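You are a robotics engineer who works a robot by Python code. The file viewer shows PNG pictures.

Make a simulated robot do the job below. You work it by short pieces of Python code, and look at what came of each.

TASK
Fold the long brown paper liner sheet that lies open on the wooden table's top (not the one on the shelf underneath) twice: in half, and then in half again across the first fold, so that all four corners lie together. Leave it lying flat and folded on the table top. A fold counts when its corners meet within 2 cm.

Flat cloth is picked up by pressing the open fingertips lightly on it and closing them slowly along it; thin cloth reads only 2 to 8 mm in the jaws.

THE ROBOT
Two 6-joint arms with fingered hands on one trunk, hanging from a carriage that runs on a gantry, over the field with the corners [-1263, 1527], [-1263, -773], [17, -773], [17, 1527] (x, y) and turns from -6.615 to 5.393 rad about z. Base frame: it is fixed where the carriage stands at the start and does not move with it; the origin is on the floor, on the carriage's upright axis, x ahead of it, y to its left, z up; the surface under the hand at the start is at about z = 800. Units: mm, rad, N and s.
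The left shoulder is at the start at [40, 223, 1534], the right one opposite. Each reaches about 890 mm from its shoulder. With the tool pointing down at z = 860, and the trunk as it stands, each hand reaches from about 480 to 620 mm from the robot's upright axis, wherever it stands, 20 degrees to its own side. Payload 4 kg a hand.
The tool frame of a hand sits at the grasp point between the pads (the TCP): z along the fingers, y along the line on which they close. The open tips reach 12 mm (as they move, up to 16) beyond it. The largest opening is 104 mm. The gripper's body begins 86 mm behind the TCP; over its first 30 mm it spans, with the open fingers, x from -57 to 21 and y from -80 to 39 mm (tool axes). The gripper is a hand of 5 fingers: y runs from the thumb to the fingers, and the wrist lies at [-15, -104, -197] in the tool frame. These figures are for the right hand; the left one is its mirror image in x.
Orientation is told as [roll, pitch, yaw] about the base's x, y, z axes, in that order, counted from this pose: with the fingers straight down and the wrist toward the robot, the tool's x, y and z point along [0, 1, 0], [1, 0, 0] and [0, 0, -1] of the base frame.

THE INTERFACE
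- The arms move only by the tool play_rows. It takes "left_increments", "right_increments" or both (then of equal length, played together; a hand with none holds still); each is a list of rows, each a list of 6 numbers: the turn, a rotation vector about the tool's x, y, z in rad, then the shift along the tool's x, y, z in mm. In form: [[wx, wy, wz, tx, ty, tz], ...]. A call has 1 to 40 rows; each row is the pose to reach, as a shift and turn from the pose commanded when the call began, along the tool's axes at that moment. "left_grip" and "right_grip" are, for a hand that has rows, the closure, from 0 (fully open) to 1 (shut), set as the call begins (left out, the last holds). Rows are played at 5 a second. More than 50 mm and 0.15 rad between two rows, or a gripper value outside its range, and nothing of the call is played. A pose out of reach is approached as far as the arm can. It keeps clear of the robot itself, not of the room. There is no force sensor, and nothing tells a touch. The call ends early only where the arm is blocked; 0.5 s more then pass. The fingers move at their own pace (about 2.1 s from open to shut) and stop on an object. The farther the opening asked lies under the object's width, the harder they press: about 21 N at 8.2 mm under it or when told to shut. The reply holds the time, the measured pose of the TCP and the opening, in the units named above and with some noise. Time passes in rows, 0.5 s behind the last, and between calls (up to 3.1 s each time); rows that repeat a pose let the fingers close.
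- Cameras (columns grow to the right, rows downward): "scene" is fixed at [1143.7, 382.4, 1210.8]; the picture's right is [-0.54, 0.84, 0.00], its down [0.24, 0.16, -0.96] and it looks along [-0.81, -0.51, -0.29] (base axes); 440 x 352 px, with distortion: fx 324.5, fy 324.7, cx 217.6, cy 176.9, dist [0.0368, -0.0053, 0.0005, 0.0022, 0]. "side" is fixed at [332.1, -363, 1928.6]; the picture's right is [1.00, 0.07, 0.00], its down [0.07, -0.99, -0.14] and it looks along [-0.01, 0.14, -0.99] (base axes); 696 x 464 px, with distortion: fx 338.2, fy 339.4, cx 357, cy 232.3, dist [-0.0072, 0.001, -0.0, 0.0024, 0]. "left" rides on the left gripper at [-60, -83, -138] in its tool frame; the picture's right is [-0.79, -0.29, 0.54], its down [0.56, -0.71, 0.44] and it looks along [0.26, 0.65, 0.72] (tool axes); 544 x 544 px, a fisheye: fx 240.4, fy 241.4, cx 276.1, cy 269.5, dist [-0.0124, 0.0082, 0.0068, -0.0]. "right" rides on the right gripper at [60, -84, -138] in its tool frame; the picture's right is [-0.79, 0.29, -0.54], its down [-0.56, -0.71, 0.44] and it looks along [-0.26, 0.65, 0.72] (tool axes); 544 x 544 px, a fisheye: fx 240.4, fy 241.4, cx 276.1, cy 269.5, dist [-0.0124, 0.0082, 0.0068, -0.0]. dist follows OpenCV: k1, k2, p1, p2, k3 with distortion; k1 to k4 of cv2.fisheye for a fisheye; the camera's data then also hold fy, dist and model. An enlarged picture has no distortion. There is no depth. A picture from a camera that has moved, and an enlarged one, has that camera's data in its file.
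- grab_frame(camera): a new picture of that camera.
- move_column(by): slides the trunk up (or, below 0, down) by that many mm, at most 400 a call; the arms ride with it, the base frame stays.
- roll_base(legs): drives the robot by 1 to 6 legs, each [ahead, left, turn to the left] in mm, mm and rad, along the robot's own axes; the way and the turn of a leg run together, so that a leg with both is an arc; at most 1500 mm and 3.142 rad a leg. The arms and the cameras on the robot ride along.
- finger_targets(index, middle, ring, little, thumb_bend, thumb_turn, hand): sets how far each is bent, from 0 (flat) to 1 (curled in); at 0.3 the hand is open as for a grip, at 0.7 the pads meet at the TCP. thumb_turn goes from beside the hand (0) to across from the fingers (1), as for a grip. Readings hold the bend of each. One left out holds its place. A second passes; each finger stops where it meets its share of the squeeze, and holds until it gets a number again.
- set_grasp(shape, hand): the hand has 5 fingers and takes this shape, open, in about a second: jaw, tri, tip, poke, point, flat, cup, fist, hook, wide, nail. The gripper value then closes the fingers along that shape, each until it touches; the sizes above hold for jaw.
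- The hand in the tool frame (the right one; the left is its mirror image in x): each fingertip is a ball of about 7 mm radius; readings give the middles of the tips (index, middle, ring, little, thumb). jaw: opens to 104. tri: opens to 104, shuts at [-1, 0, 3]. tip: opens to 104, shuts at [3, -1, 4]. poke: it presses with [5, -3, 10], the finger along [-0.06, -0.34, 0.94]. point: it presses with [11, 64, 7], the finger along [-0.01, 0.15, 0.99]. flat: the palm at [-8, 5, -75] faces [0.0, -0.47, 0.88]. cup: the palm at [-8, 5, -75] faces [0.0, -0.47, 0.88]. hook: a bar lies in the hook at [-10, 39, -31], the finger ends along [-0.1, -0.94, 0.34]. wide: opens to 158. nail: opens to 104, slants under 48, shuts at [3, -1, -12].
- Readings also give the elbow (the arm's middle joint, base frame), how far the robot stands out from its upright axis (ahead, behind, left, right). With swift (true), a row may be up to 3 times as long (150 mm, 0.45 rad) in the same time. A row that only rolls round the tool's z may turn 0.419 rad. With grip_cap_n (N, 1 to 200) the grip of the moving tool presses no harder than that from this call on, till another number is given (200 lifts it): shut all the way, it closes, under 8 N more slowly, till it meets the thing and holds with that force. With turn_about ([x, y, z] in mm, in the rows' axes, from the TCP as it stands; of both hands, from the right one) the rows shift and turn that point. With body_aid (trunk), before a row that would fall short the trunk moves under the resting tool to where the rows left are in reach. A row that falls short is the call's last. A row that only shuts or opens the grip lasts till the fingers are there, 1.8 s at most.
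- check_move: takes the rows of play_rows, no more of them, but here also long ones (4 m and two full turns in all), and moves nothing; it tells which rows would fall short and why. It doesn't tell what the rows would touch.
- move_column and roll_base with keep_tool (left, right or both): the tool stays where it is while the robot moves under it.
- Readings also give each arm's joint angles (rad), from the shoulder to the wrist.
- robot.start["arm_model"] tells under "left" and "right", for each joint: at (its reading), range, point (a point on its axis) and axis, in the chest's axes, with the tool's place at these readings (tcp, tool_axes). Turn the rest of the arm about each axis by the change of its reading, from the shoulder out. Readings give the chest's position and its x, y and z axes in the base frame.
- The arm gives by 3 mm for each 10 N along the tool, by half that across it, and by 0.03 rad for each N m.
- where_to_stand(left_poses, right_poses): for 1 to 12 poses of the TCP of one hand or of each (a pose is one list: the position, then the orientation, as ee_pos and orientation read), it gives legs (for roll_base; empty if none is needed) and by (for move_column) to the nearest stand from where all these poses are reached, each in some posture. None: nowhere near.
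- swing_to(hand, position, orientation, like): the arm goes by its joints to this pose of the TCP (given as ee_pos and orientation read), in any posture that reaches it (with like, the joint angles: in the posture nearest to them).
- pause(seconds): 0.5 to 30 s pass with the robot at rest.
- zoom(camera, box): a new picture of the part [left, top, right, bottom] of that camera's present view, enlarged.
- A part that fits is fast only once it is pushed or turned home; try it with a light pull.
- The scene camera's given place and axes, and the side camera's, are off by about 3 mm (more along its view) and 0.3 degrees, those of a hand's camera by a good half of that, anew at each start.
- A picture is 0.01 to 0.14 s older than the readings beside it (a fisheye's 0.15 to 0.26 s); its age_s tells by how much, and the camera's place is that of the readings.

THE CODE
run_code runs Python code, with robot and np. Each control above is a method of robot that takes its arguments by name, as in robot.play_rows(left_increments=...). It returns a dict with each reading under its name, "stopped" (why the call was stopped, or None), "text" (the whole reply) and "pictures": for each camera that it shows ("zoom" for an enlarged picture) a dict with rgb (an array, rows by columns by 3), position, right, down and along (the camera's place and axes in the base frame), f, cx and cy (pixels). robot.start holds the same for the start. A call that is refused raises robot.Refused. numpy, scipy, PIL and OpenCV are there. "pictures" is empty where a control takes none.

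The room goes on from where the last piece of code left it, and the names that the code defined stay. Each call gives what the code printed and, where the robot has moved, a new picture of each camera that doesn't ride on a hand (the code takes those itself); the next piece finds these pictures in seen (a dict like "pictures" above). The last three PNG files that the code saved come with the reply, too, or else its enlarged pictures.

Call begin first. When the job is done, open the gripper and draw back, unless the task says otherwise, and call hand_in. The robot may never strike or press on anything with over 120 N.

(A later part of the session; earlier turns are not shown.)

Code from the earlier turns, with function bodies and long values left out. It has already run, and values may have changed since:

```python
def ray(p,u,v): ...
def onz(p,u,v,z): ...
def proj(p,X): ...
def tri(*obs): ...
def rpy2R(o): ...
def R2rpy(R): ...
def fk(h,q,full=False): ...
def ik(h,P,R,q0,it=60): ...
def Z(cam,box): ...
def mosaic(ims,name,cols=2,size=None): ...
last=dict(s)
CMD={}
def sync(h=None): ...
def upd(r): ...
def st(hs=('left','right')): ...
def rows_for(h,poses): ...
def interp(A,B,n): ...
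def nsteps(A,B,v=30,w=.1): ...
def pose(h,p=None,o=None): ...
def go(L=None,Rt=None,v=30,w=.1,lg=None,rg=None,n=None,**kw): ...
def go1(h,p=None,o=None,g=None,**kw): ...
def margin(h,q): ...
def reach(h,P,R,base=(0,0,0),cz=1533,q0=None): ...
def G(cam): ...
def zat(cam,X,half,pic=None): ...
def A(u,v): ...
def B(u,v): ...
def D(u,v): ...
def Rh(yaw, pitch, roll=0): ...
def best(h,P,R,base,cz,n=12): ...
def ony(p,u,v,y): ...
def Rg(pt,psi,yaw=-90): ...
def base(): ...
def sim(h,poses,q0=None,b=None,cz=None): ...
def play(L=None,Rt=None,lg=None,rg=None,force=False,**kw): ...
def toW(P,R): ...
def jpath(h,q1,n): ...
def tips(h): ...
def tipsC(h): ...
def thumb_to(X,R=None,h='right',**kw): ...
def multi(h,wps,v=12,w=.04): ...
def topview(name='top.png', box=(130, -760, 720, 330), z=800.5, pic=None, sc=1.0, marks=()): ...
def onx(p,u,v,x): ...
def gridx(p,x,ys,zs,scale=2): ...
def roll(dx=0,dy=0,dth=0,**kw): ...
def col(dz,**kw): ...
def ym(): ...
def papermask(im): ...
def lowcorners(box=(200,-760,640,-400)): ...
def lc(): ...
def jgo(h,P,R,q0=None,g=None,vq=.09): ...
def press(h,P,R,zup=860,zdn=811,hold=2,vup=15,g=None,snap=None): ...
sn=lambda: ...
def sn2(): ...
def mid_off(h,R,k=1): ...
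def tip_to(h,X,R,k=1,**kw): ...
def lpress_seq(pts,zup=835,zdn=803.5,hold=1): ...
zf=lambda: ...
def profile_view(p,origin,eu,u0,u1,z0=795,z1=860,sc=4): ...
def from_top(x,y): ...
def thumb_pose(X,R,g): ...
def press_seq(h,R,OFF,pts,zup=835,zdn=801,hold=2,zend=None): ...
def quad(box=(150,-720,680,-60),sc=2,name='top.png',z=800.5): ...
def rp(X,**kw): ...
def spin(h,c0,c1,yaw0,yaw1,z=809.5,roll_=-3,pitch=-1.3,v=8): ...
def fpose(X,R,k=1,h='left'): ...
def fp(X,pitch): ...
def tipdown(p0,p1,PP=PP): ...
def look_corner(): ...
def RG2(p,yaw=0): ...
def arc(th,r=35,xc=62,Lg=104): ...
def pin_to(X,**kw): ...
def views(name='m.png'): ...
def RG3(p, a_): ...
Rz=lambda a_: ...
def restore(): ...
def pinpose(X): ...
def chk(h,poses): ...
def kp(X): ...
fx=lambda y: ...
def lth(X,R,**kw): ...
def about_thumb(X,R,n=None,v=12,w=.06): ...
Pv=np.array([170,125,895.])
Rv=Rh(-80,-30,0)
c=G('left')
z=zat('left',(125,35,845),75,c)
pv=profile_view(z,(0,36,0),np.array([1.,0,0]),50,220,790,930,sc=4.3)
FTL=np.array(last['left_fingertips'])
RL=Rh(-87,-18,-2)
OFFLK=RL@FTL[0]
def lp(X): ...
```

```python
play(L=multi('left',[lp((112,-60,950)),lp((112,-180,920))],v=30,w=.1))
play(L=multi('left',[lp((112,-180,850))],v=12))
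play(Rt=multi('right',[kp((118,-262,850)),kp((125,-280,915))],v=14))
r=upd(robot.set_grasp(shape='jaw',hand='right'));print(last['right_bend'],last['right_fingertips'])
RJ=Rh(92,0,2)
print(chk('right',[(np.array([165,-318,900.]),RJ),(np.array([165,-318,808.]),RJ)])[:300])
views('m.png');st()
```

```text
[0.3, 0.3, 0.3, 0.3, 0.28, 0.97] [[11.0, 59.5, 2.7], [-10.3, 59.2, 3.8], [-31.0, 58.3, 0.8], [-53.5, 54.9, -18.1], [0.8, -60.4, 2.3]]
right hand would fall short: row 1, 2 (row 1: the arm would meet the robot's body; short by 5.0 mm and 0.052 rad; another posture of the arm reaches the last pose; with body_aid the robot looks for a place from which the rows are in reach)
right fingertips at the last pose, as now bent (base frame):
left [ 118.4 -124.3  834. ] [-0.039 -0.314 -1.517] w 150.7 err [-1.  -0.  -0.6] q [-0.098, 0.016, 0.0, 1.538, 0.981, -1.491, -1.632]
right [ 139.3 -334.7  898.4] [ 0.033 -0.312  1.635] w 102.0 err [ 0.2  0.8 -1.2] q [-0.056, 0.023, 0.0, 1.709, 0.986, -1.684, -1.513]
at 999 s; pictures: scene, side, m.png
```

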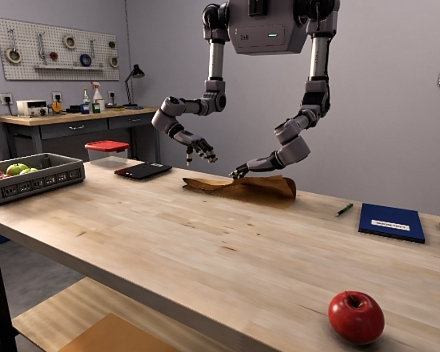

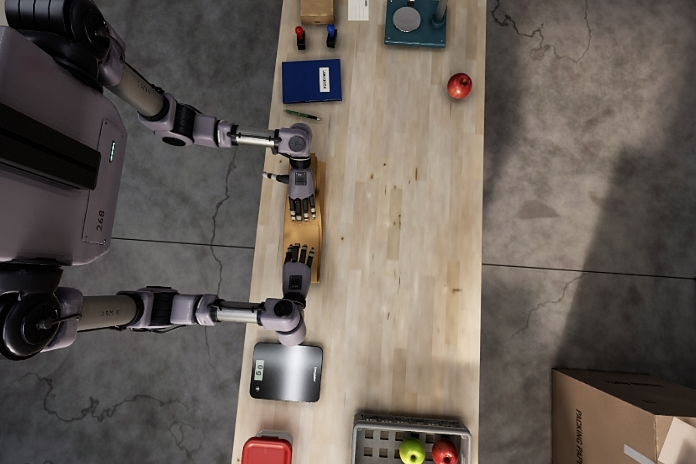

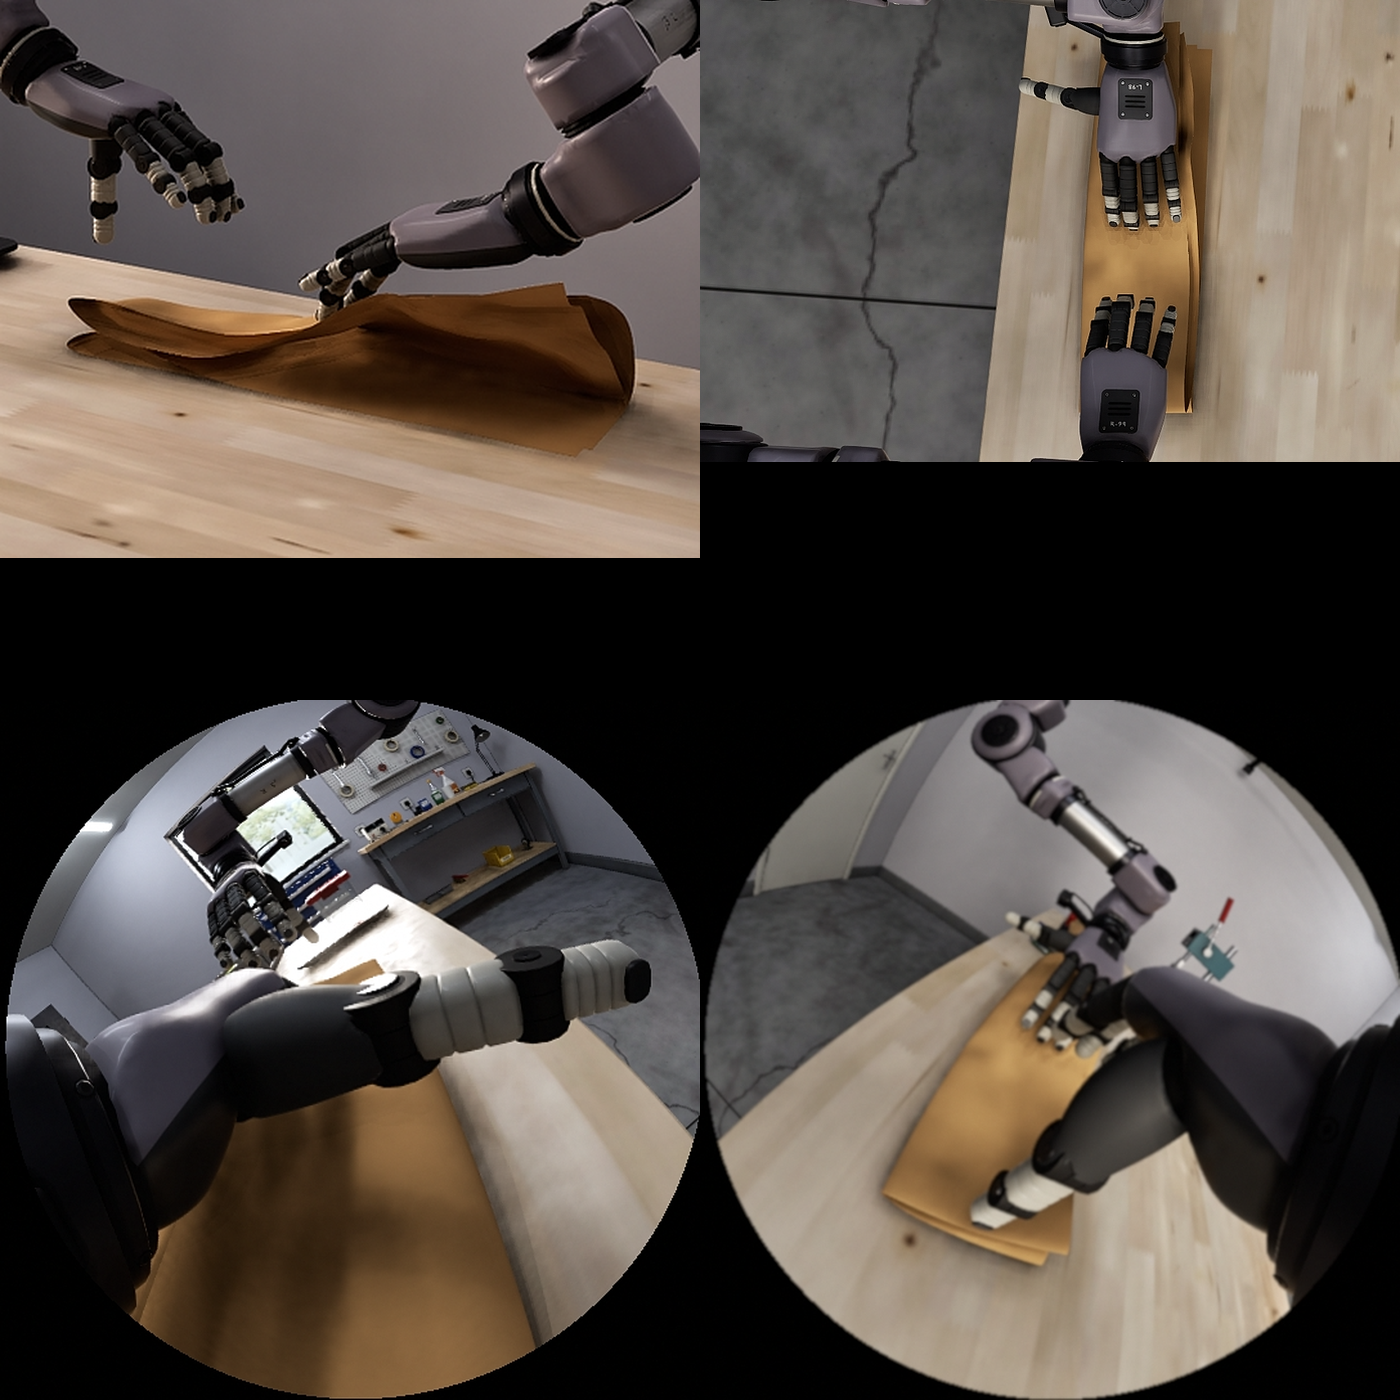

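```python
col(70,keep_tool='both');roll(-10,20,keep_tool='both');print(base());st()
print(chk('right',[(np.array([165,-318,880.]),Rh(92,-5,2)),(np.array([165,-318,830.]),RJ),(np.array([165,-318,808.]),RJ)])[:300])
print(chk('left',[lp((110,-180,830)),lp((90,-200,803)),lp((88,-220,803)),lp((88,-235,803)),lp((70,-100,803)),lp((65,30,803))])[:250])
```

```text
((-204.1, -210.8, 0.009), 1523.0)
left [ 120.1 -123.5  832.4] [-0.039 -0.314 -1.517] w 150.7 err [0. 0. 0.] q [0.045, -0.024, 0.0, 1.141, 0.974, -1.34, -1.836]
right [ 140.5 -334.5  898.9] [ 0.035 -0.314  1.634] w 102.0 err [0. 0. 0.] q [0.038, 0.063, 0.0, 1.379, 1.018, -1.566, -1.712]
every row is in reach
right fingertips at the last pose, as now bent (base frame): [[151.0, -260.0, 806.0], [171.0, -259.0, 804.0], [193.0, -258.0, 806.0], [216.0, -263.0, 823.0], [165.0, -378.0, 806.0]]
left hand would fall short: row 6 (row 6: the arm is stretched; short by 20.0 mm and 0.0 rad; the last pose is in reach with the trunk moved by -100.0 mm; with body_aid the robot looks for a place from which the rows are in reach)
left fingertips at
at 1003 s; pictures: scene, side
```

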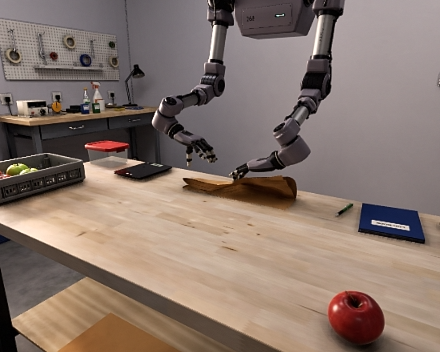

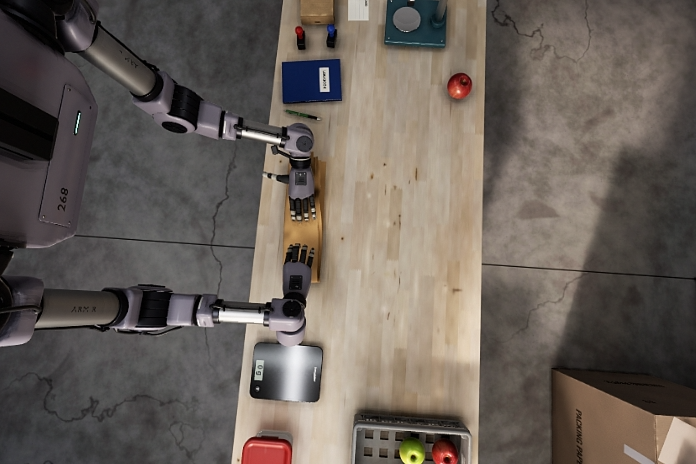

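```python
play(Rt=multi('right',[((168,-313,880),Rh(92,-8,2))],v=20))
play(Rt=multi('right',[((168,-313,819),Rh(92,-8,2))],v=8))
print(tips('right').round())
im1,_=topview(None,(-20,-460,280,80),sc=2.4)
play(Rt=multi('right',[((168,-313,808.5),RJ)],v=4,w=.02)+[(np.array((168,-313,808.5)),RJ)])
print(tips('right').round())
im2,_=topview(None,(-20,-460,280,80),sc=2.4)
mosaic([im1,im2],'top.png',2)
views('m.png');st()
```

```text
[[ 155. -254.  826.]
 [ 176. -253.  824.]
 [ 197. -254.  826.]
 [ 220. -261.  843.]
 [ 169. -372.  809.]]
[[ 154. -253.  809.]
 [ 175. -253.  807.]
 [ 196. -253.  809.]
 [ 220. -256.  827.]
 [ 169. -372.  809.]]
left [ 119.3 -124.2  834.5] [-0.038 -0.314 -1.519] w 150.7 err [-0.8 -0.7  2.1] q [0.047, -0.024, 0.0, 1.141, 0.974, -1.34, -1.838]
right [ 167.4 -312.5  810.6] [ 0.033 -0.011  1.606] w 95.1 err [-0.6  0.5  2.1] q [0.204, -0.112, 0.0, 0.955, 0.579, -1.25, -1.775]
at 1009 s; pictures: scene, side, top.png, m.png
```

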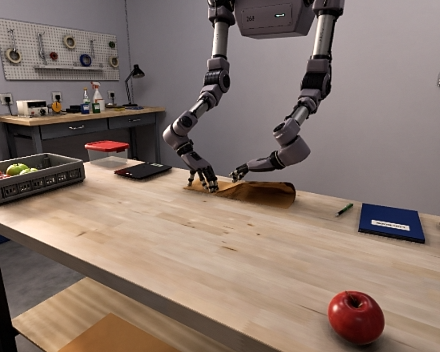

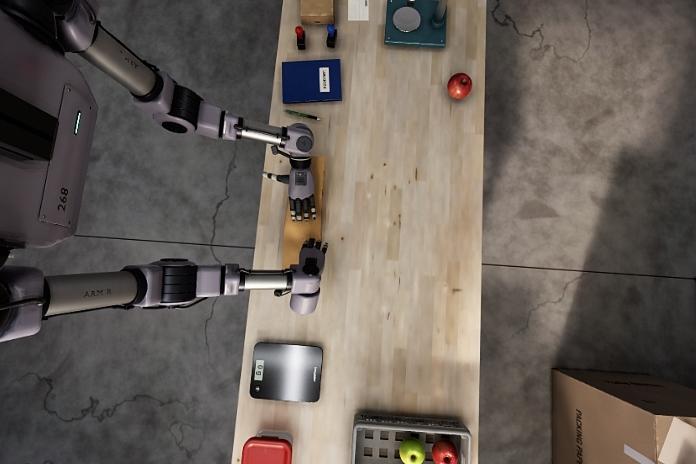

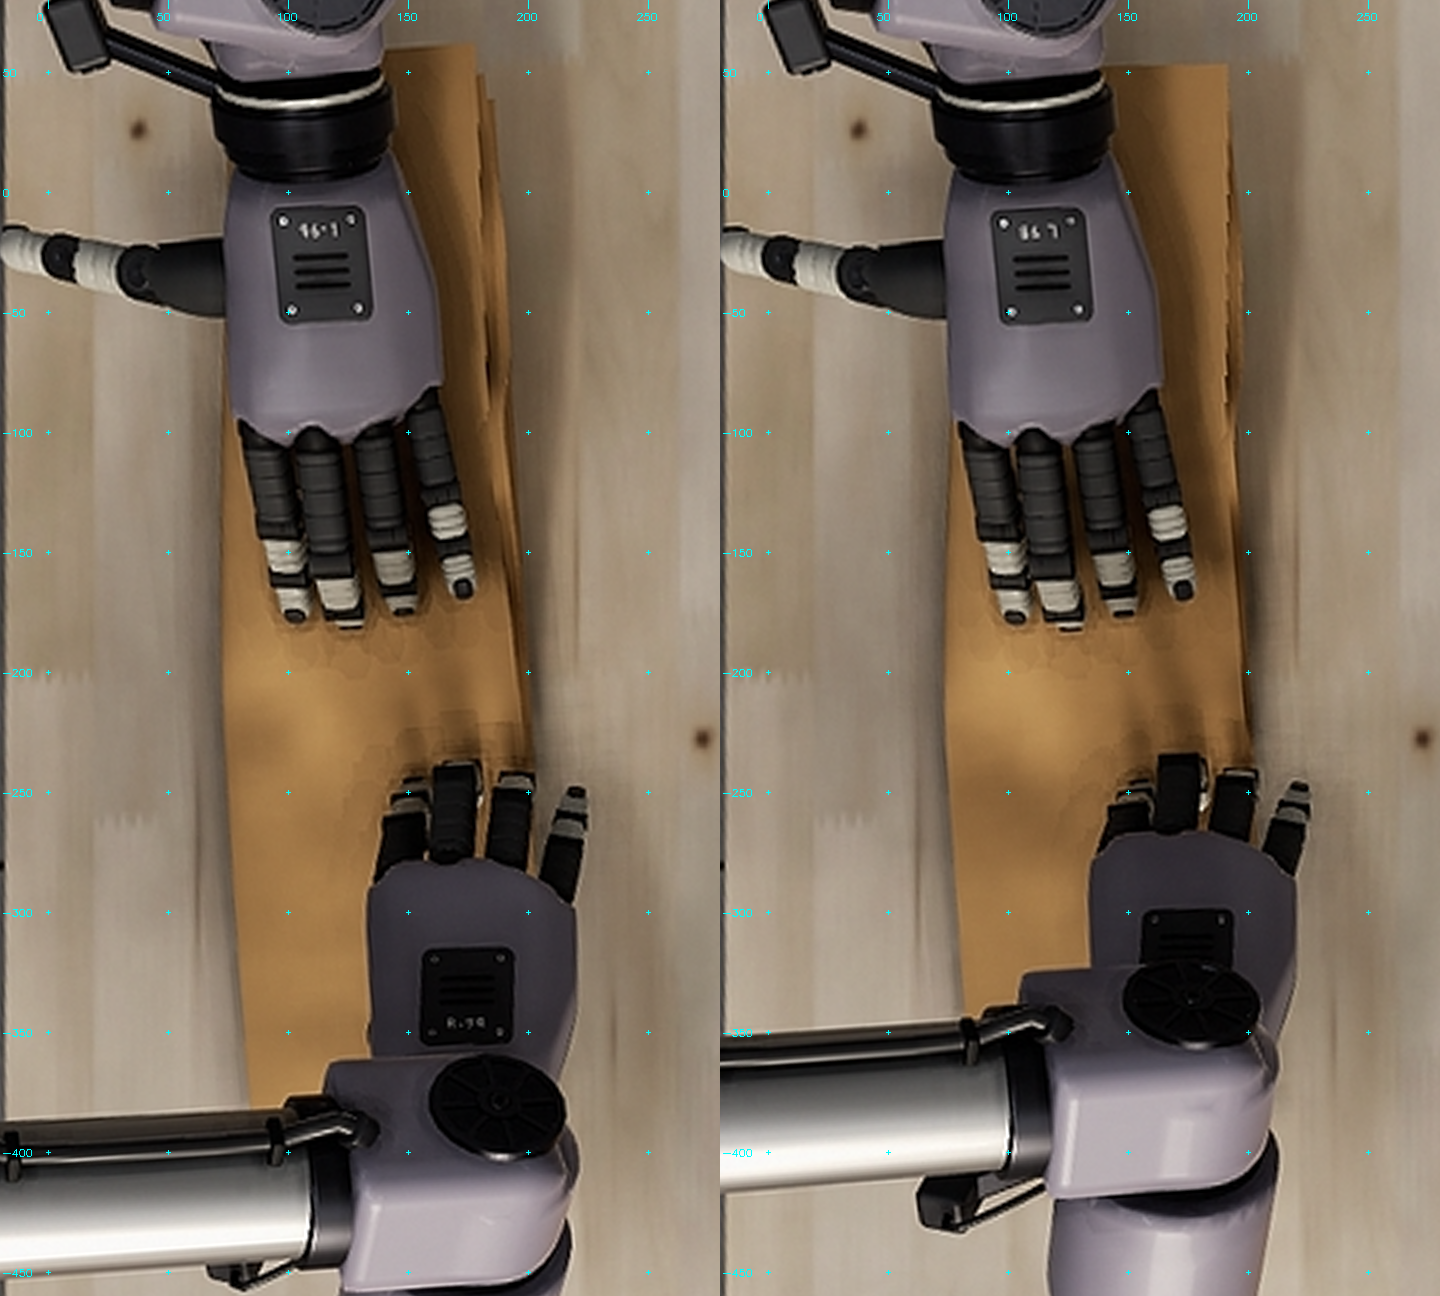

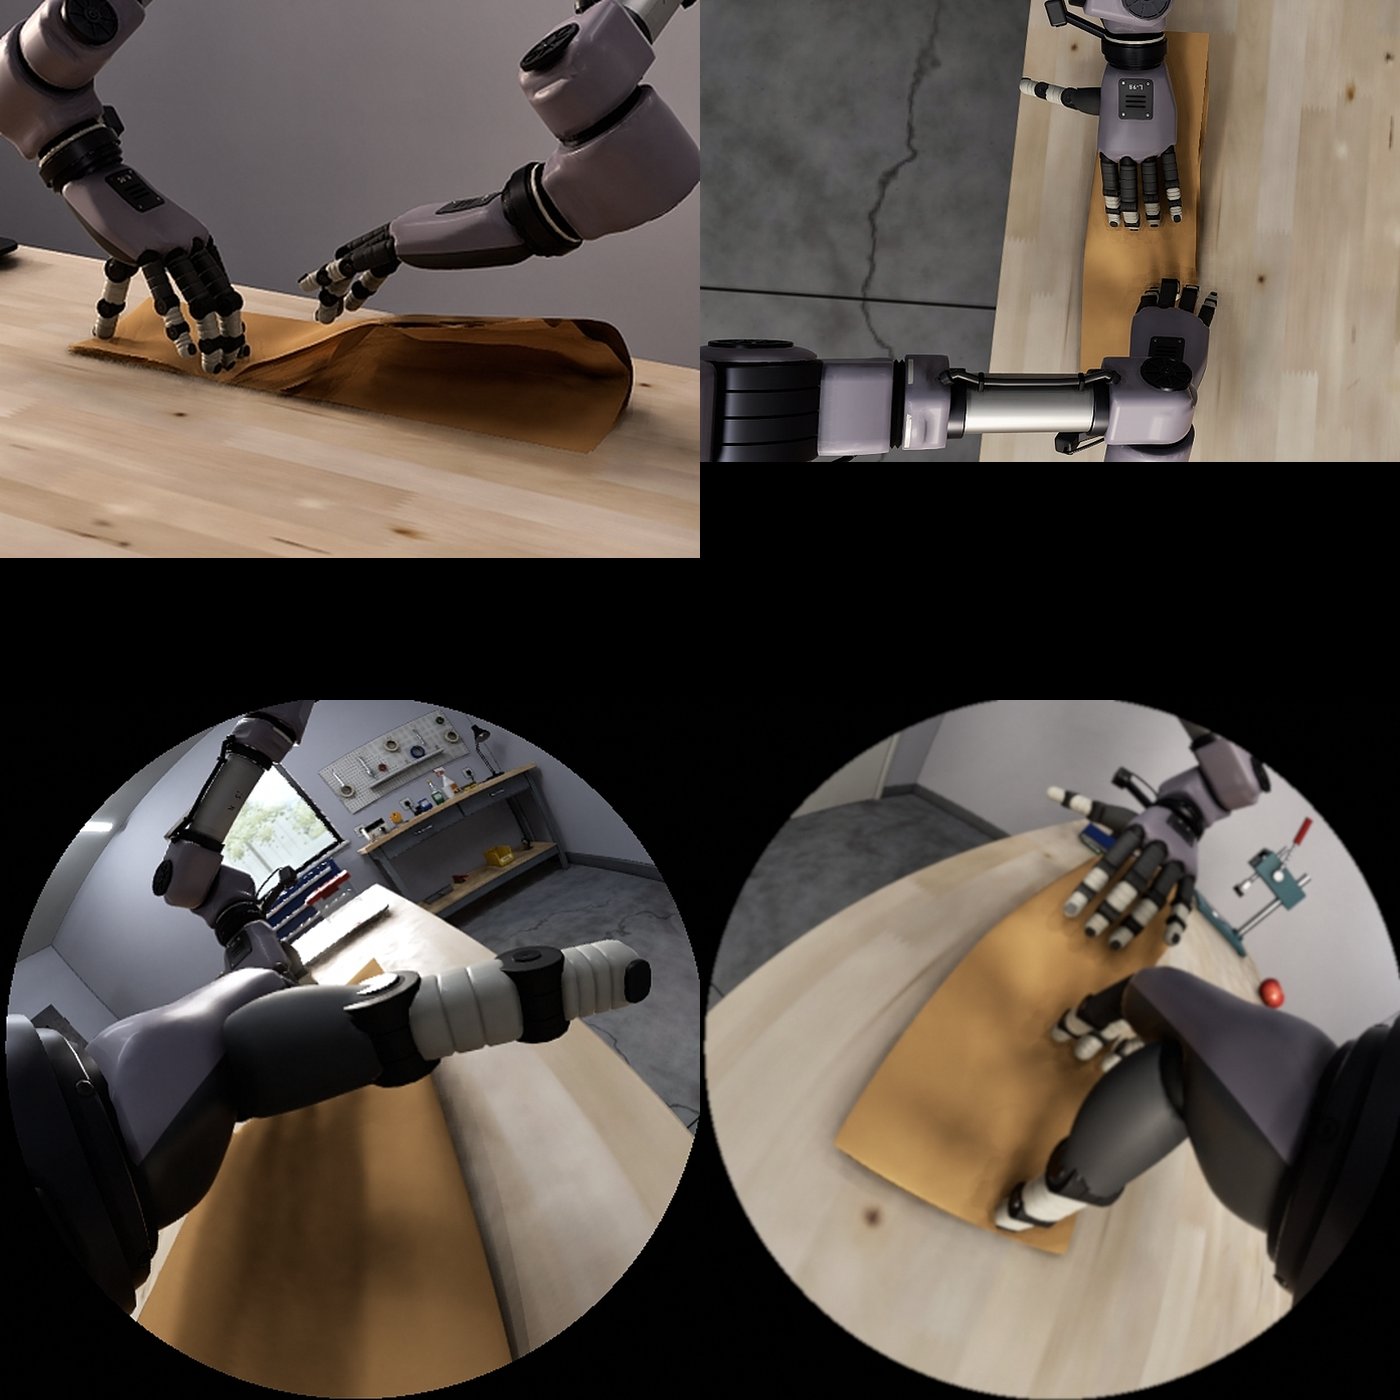

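```python
fx=lambda y: 84-(y+394)*0.063
play(L=multi('left',[lp((fx(-228)+15,-228,850))],v=15))
play(L=multi('left',[lp((fx(-228)+15,-228,828))],v=7))
press_seq('left',RL,OFFLK,[(fx(y)+15,y) for y in (-228,-208,-188,-168,-148)],zup=828,zdn=802,hold=2,zend=828)
views('m.png');im,_=topview('top.png',(-20,-460,280,80),sc=2.5);st()
```

```text
left [ 89.5 -92.  813. ] [-0.039 -0.313 -1.518] w 150.5 err [-1.4  0.3  0.4] q [0.009, 0.042, 0.0, 1.105, 1.052, -1.325, -1.918]
right [ 167.9 -312.1  812.6] [ 0.029 -0.014  1.603] w 96.4 err [-0.1  0.9  4.1] q [0.204, -0.11, 0.0, 0.955, 0.586, -1.25, -1.777]
at 1026 s; pictures: scene, side, m.png, top.png
```

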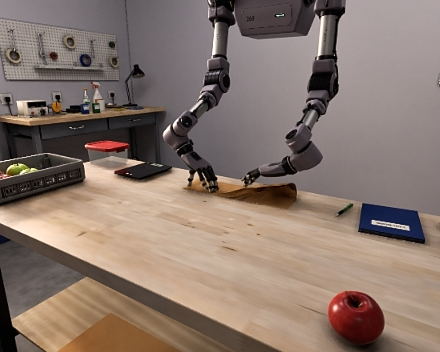

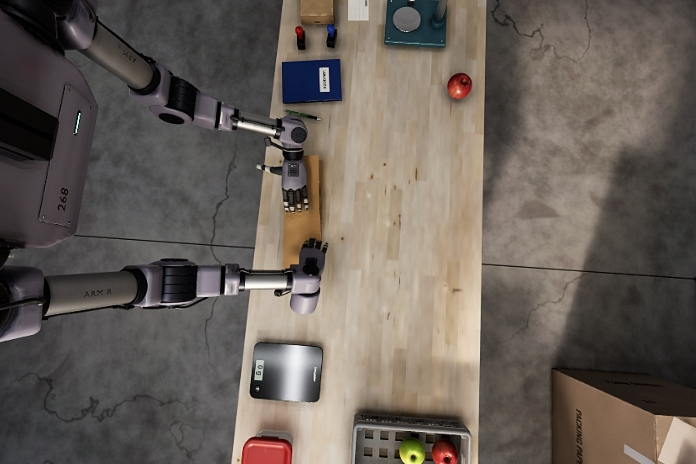

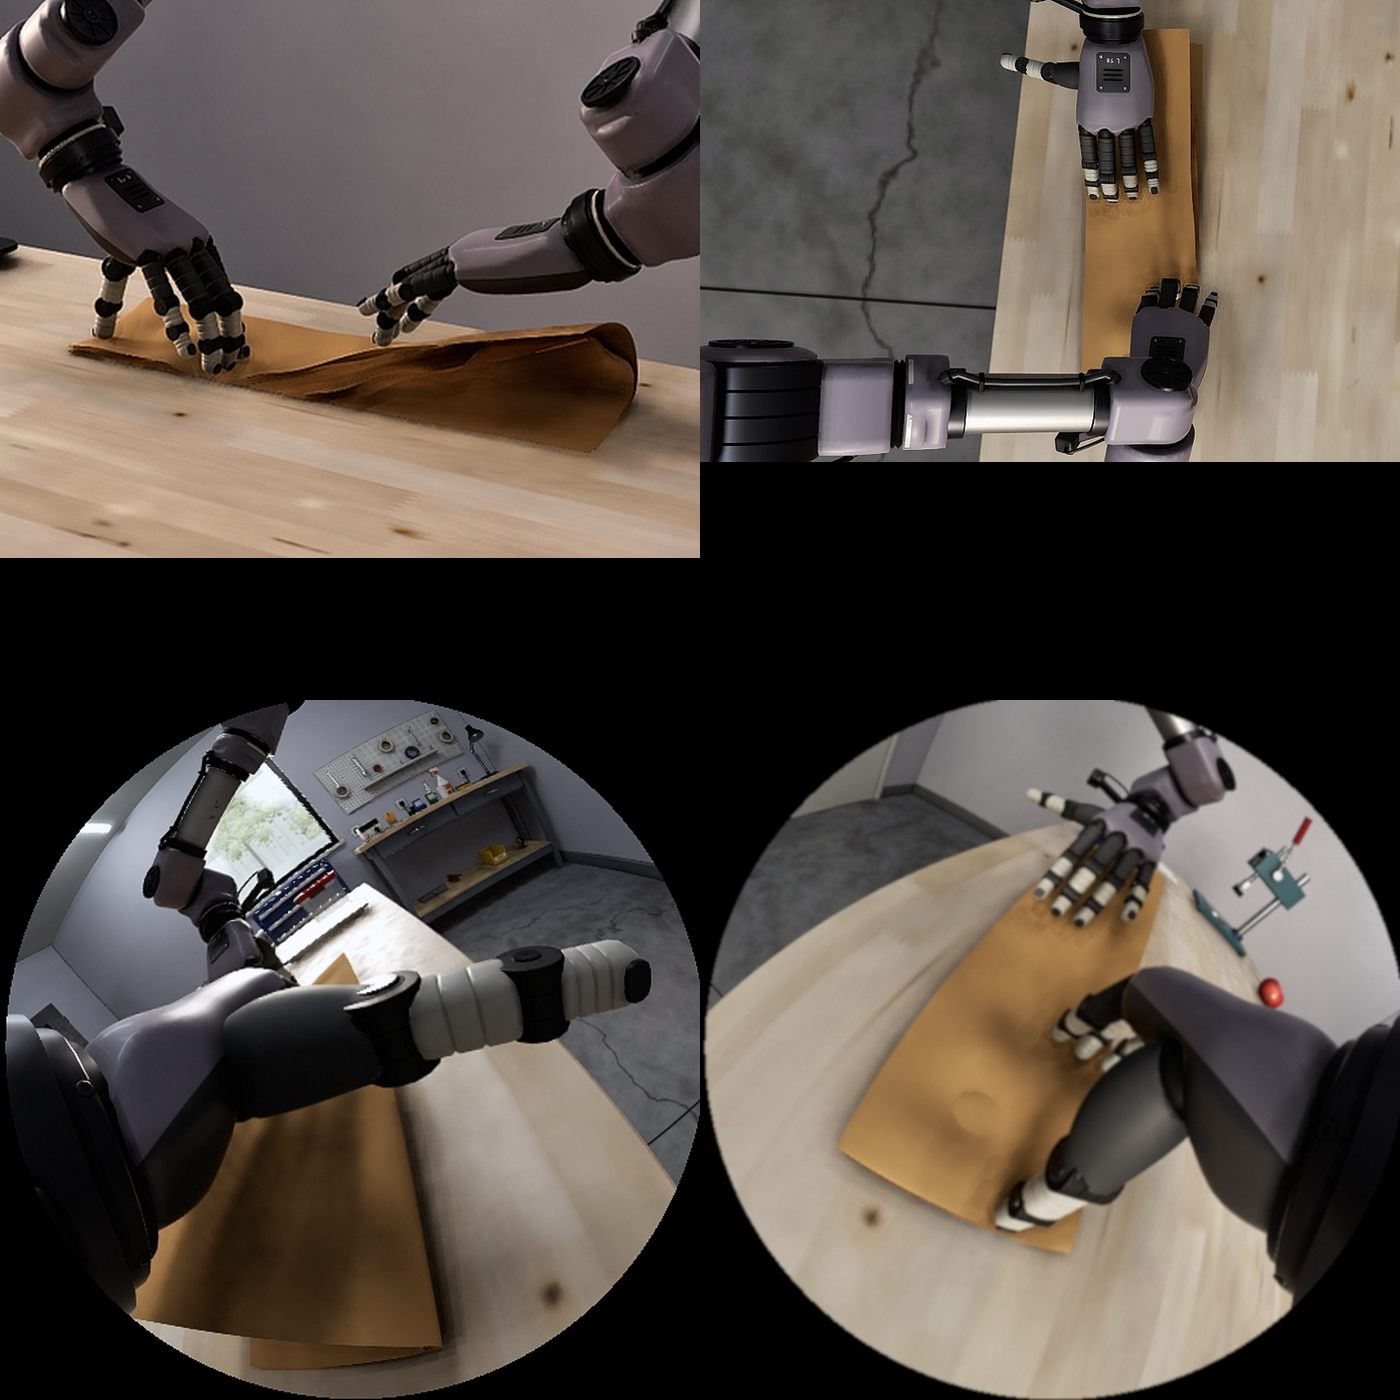

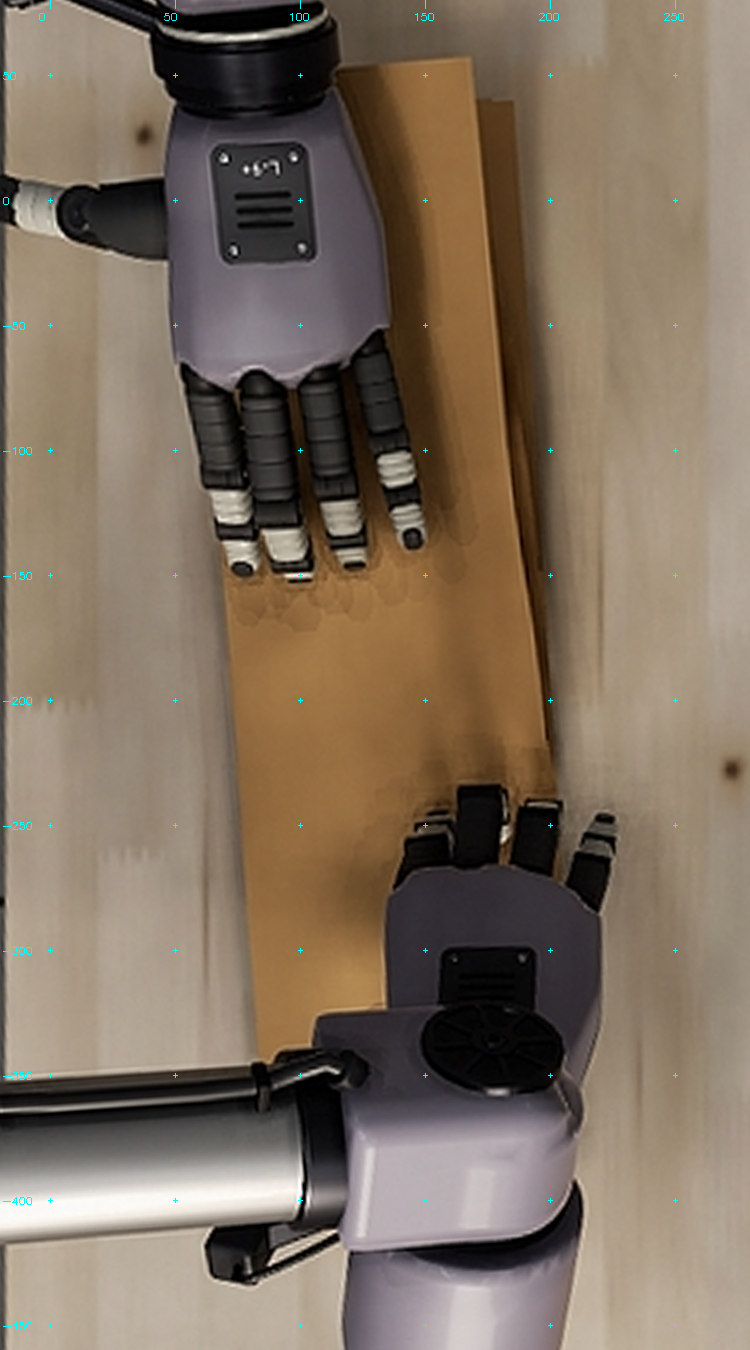

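```python
fx=lambda y: 70-(y+150)*0.066
press_seq('left',RL,OFFLK,[(fx(y)+15,y) for y in (-128,-108,-88,-68,-48)],zup=828,zdn=802,hold=2,zend=828)
c=G('left')
mosaic([zat('scene',(120,-130,830),60),zat('scene',(130,20,830),25),c,G('right')],'m.png',2,size=700)
im,_=topview('top.png',(-20,-460,280,80),sc=2.5);st()
```

```text
left [ 83.4   8.2 814.3] [-0.038 -0.312 -1.52 ] w 150.6 err [-2.3  0.5  1.7] q [0.044, 0.229, 0.0, 1.007, 1.232, -1.388, -2.016]
right [ 168.  -311.7  812.5] [ 0.029 -0.016  1.603] w 96.3 err [0.  1.3 4. ] q [0.206, -0.11, 0.0, 0.953, 0.588, -1.248, -1.778]
at 1042 s; pictures: scene, side, m.png, top.png
```

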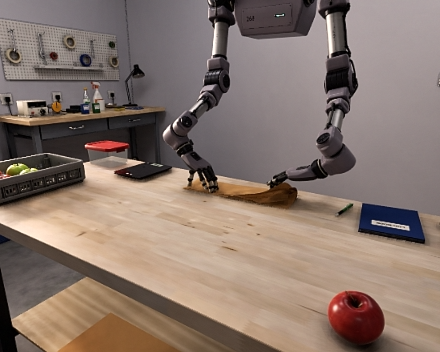

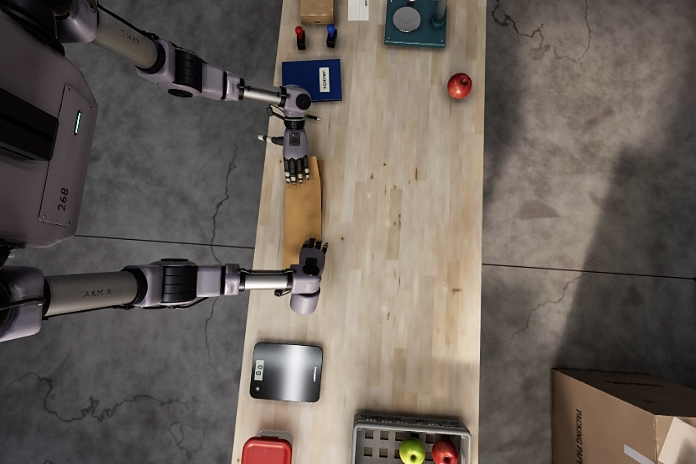

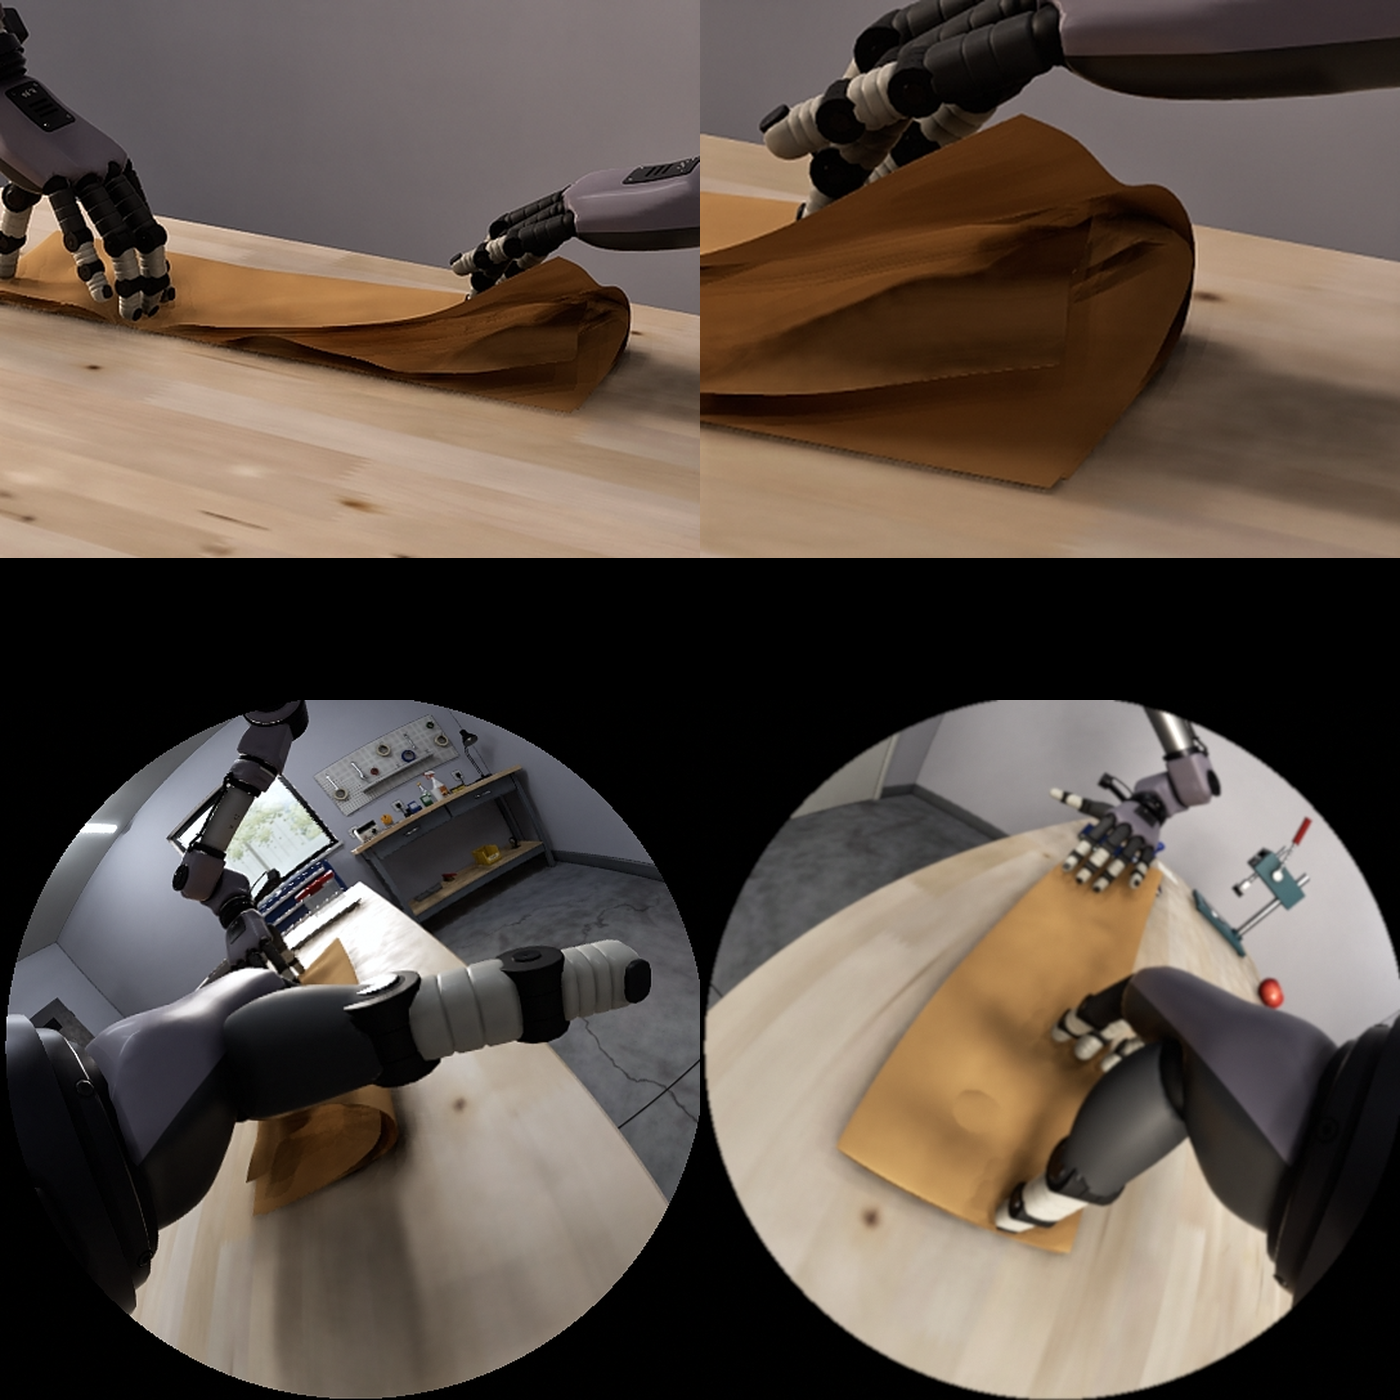

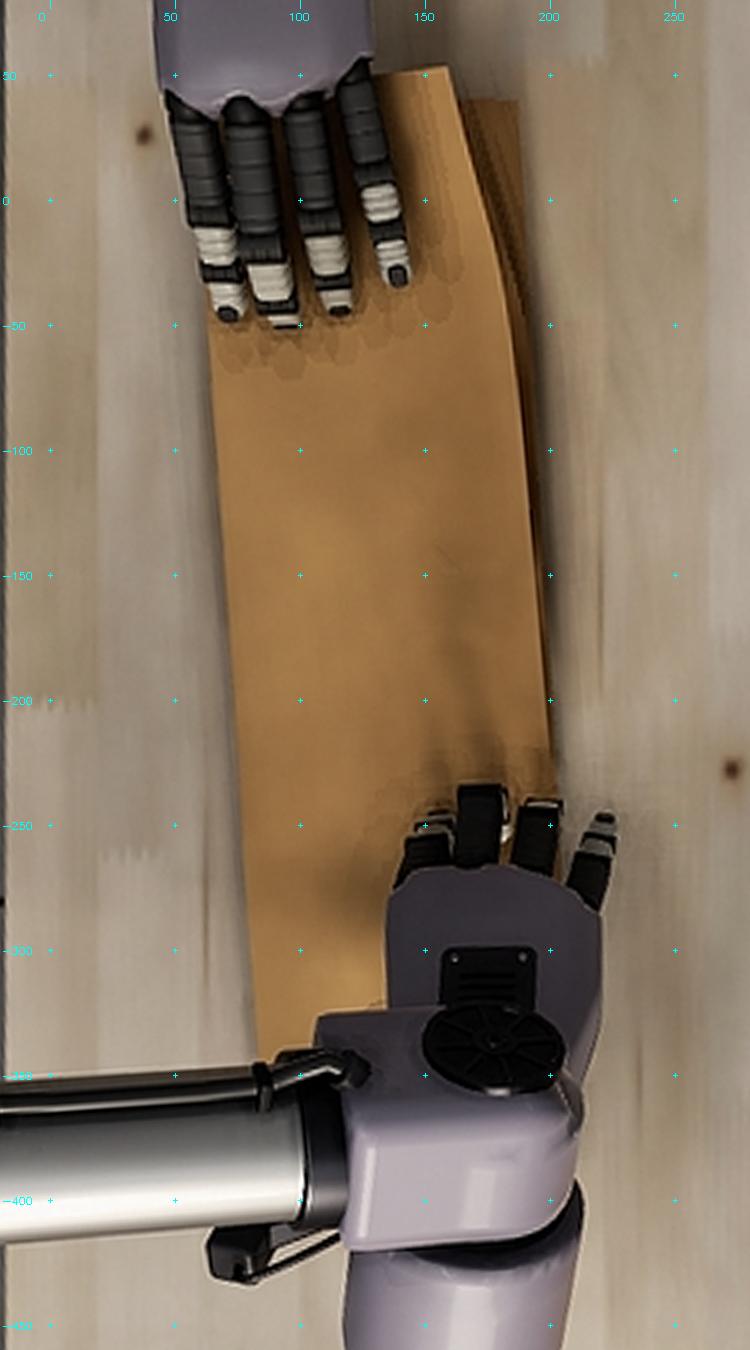

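```python
z=zat('left',(120,35,830),75,c)
pv=profile_view(z,(0,38,0),np.array([1.,0,0]),40,210,790,900,sc=4.3)
mosaic([z,pv],'m.png',2,size=740)
RL2=Rh(-86.3,-5,-2);OFFL2=RL2@FTL[0];print((FTL@RL2.T-OFFL2).round(1))
print(chk('left',[(np.array([fx(y)+15,y,802])-OFFL2,RL2) for y in (-28,-8,12,26)])[:200])
```

```text
[[  0.    0.   -0. ]
 [ 20.   -3.6  -0.2]
 [ 41.1   1.9   1.8]
 [ 69.1  -5.5  32.1]
 [-96.3 110.3  62.7]]
every row is in reach
left fingertips at the last pose, as now bent (base frame): [[72.0, 24.0, 803.0], [93.0, 21.0, 803.0], [114.0, 27.0, 805.0], [142.0, 20.0, 834.0], [-26.0, 137.0, 876.0]]
at 1046 s; pictures: scene, side, m.png
```

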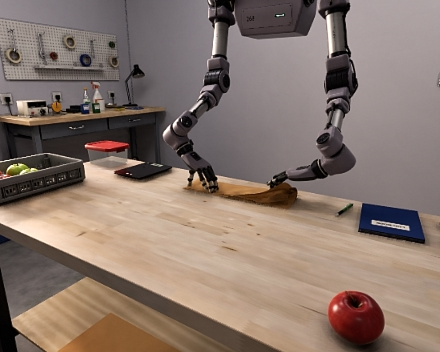

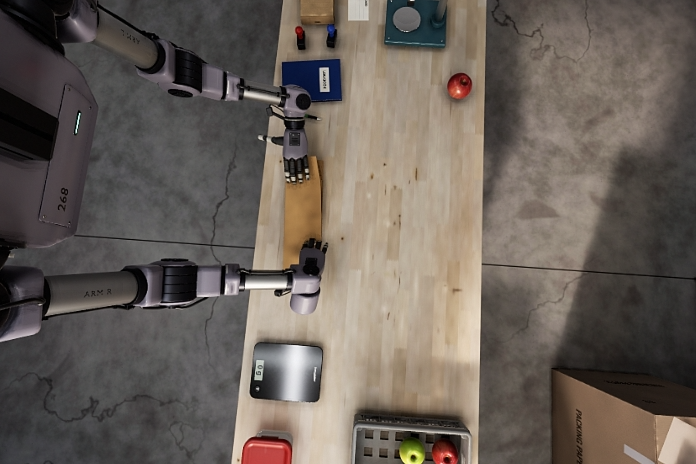

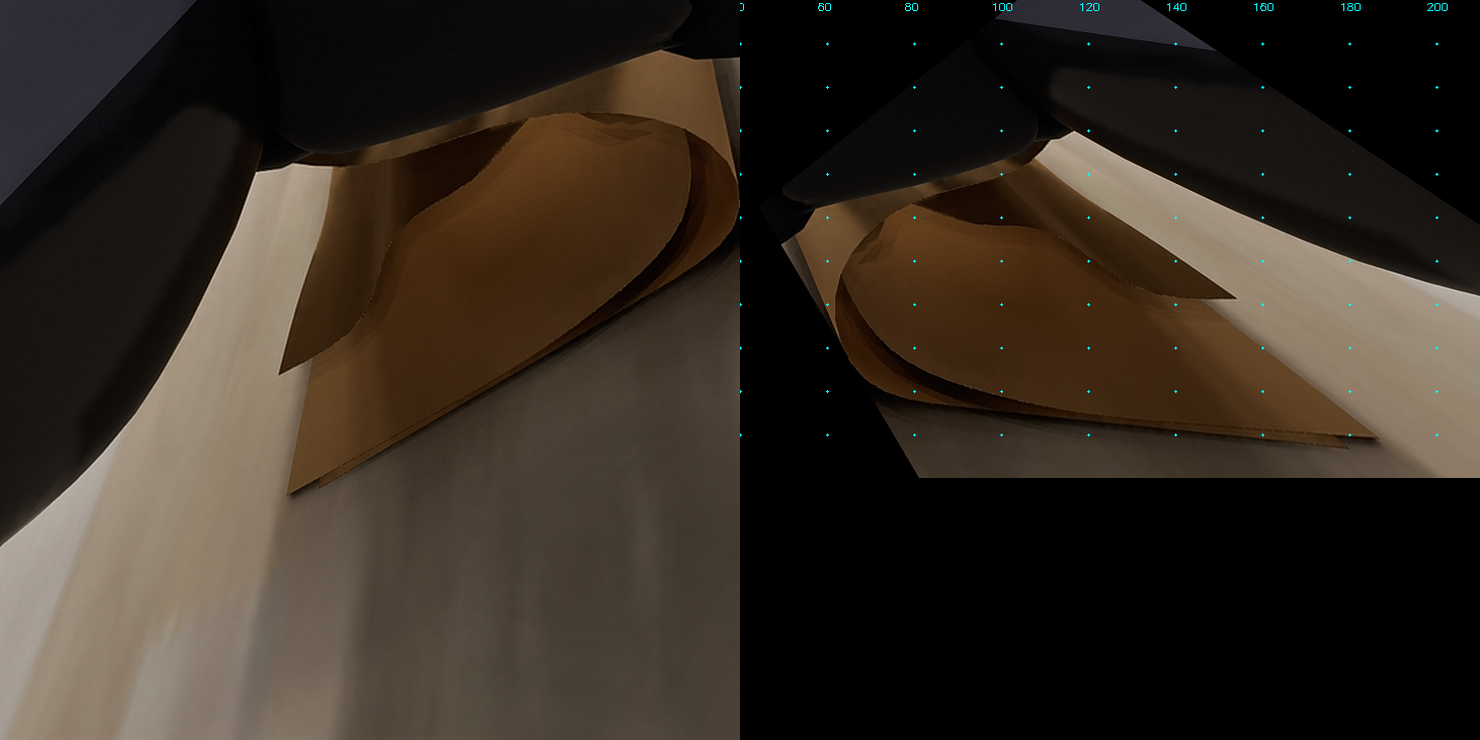

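```python
def lp2(X): return (np.array(X,float)-OFFL2,RL2)
def zip_seq(h,posef,pts,zup=828,zdn=802,hold=2,drift=(0,0),zend=None):
    wp=[];A_=CMD[h]
    for X in pts:
        up=posef((X[0]-drift[0],X[1]-drift[1],zup));mid=posef((X[0],X[1],813));dn=posef((X[0],X[1],zdn))
        if up[0][2]-A_[0][2]>3:
            u0=(np.array([A_[0][0],A_[0][1],up[0][2]]),A_[1]);wp+=interp(A_,u0,nsteps(A_,u0,14));A_=u0
        wp+=interp(A_,up,nsteps(A_,up,25,.08))+[up]+interp(up,mid,nsteps(up,mid,8))+interp(mid,dn,3)+[dn]*hold
        A_=dn
    if zend!=0:
        u0=(A_[0]+[0,0,(zend or zup)-zdn],A_[1]);wp+=interp(A_,u0,nsteps(A_,u0,12))
    return play(L=wp) if h=='left' else play(Rt=wp)
zip_seq('left',lp2,[(fx(y)+17,y) for y in (-33,-18)],zup=832,drift=(4,0),zend=835)
c=G('left');z=zat('left',(120,35,825),85,c)
pv=profile_view(z,(0,38,0),np.array([1.,0,0]),40,210,790,900,sc=4.3)
mosaic([zat('scene',(130,20,830),25),c,z,pv],'m.png',2,size=700)
im,_=topview('top.png',(-20,-260,280,80),sc=2.5);st()
```

```text
left [ 82.7  40.1 832.9] [-0.032 -0.088 -1.507] w 150.6 err [-2.2  0.3  0.5] q [-0.089, 0.229, 0.0, 1.333, 0.993, -1.361, -1.768]
right [ 168.1 -312.   812.9] [ 0.03  -0.018  1.605] w 97.7 err [0.1 1.  4.4] q [0.206, -0.11, 0.0, 0.955, 0.59, -1.251, -1.778]
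at 1054 s; pictures: scene, side, m.png, top.png
```

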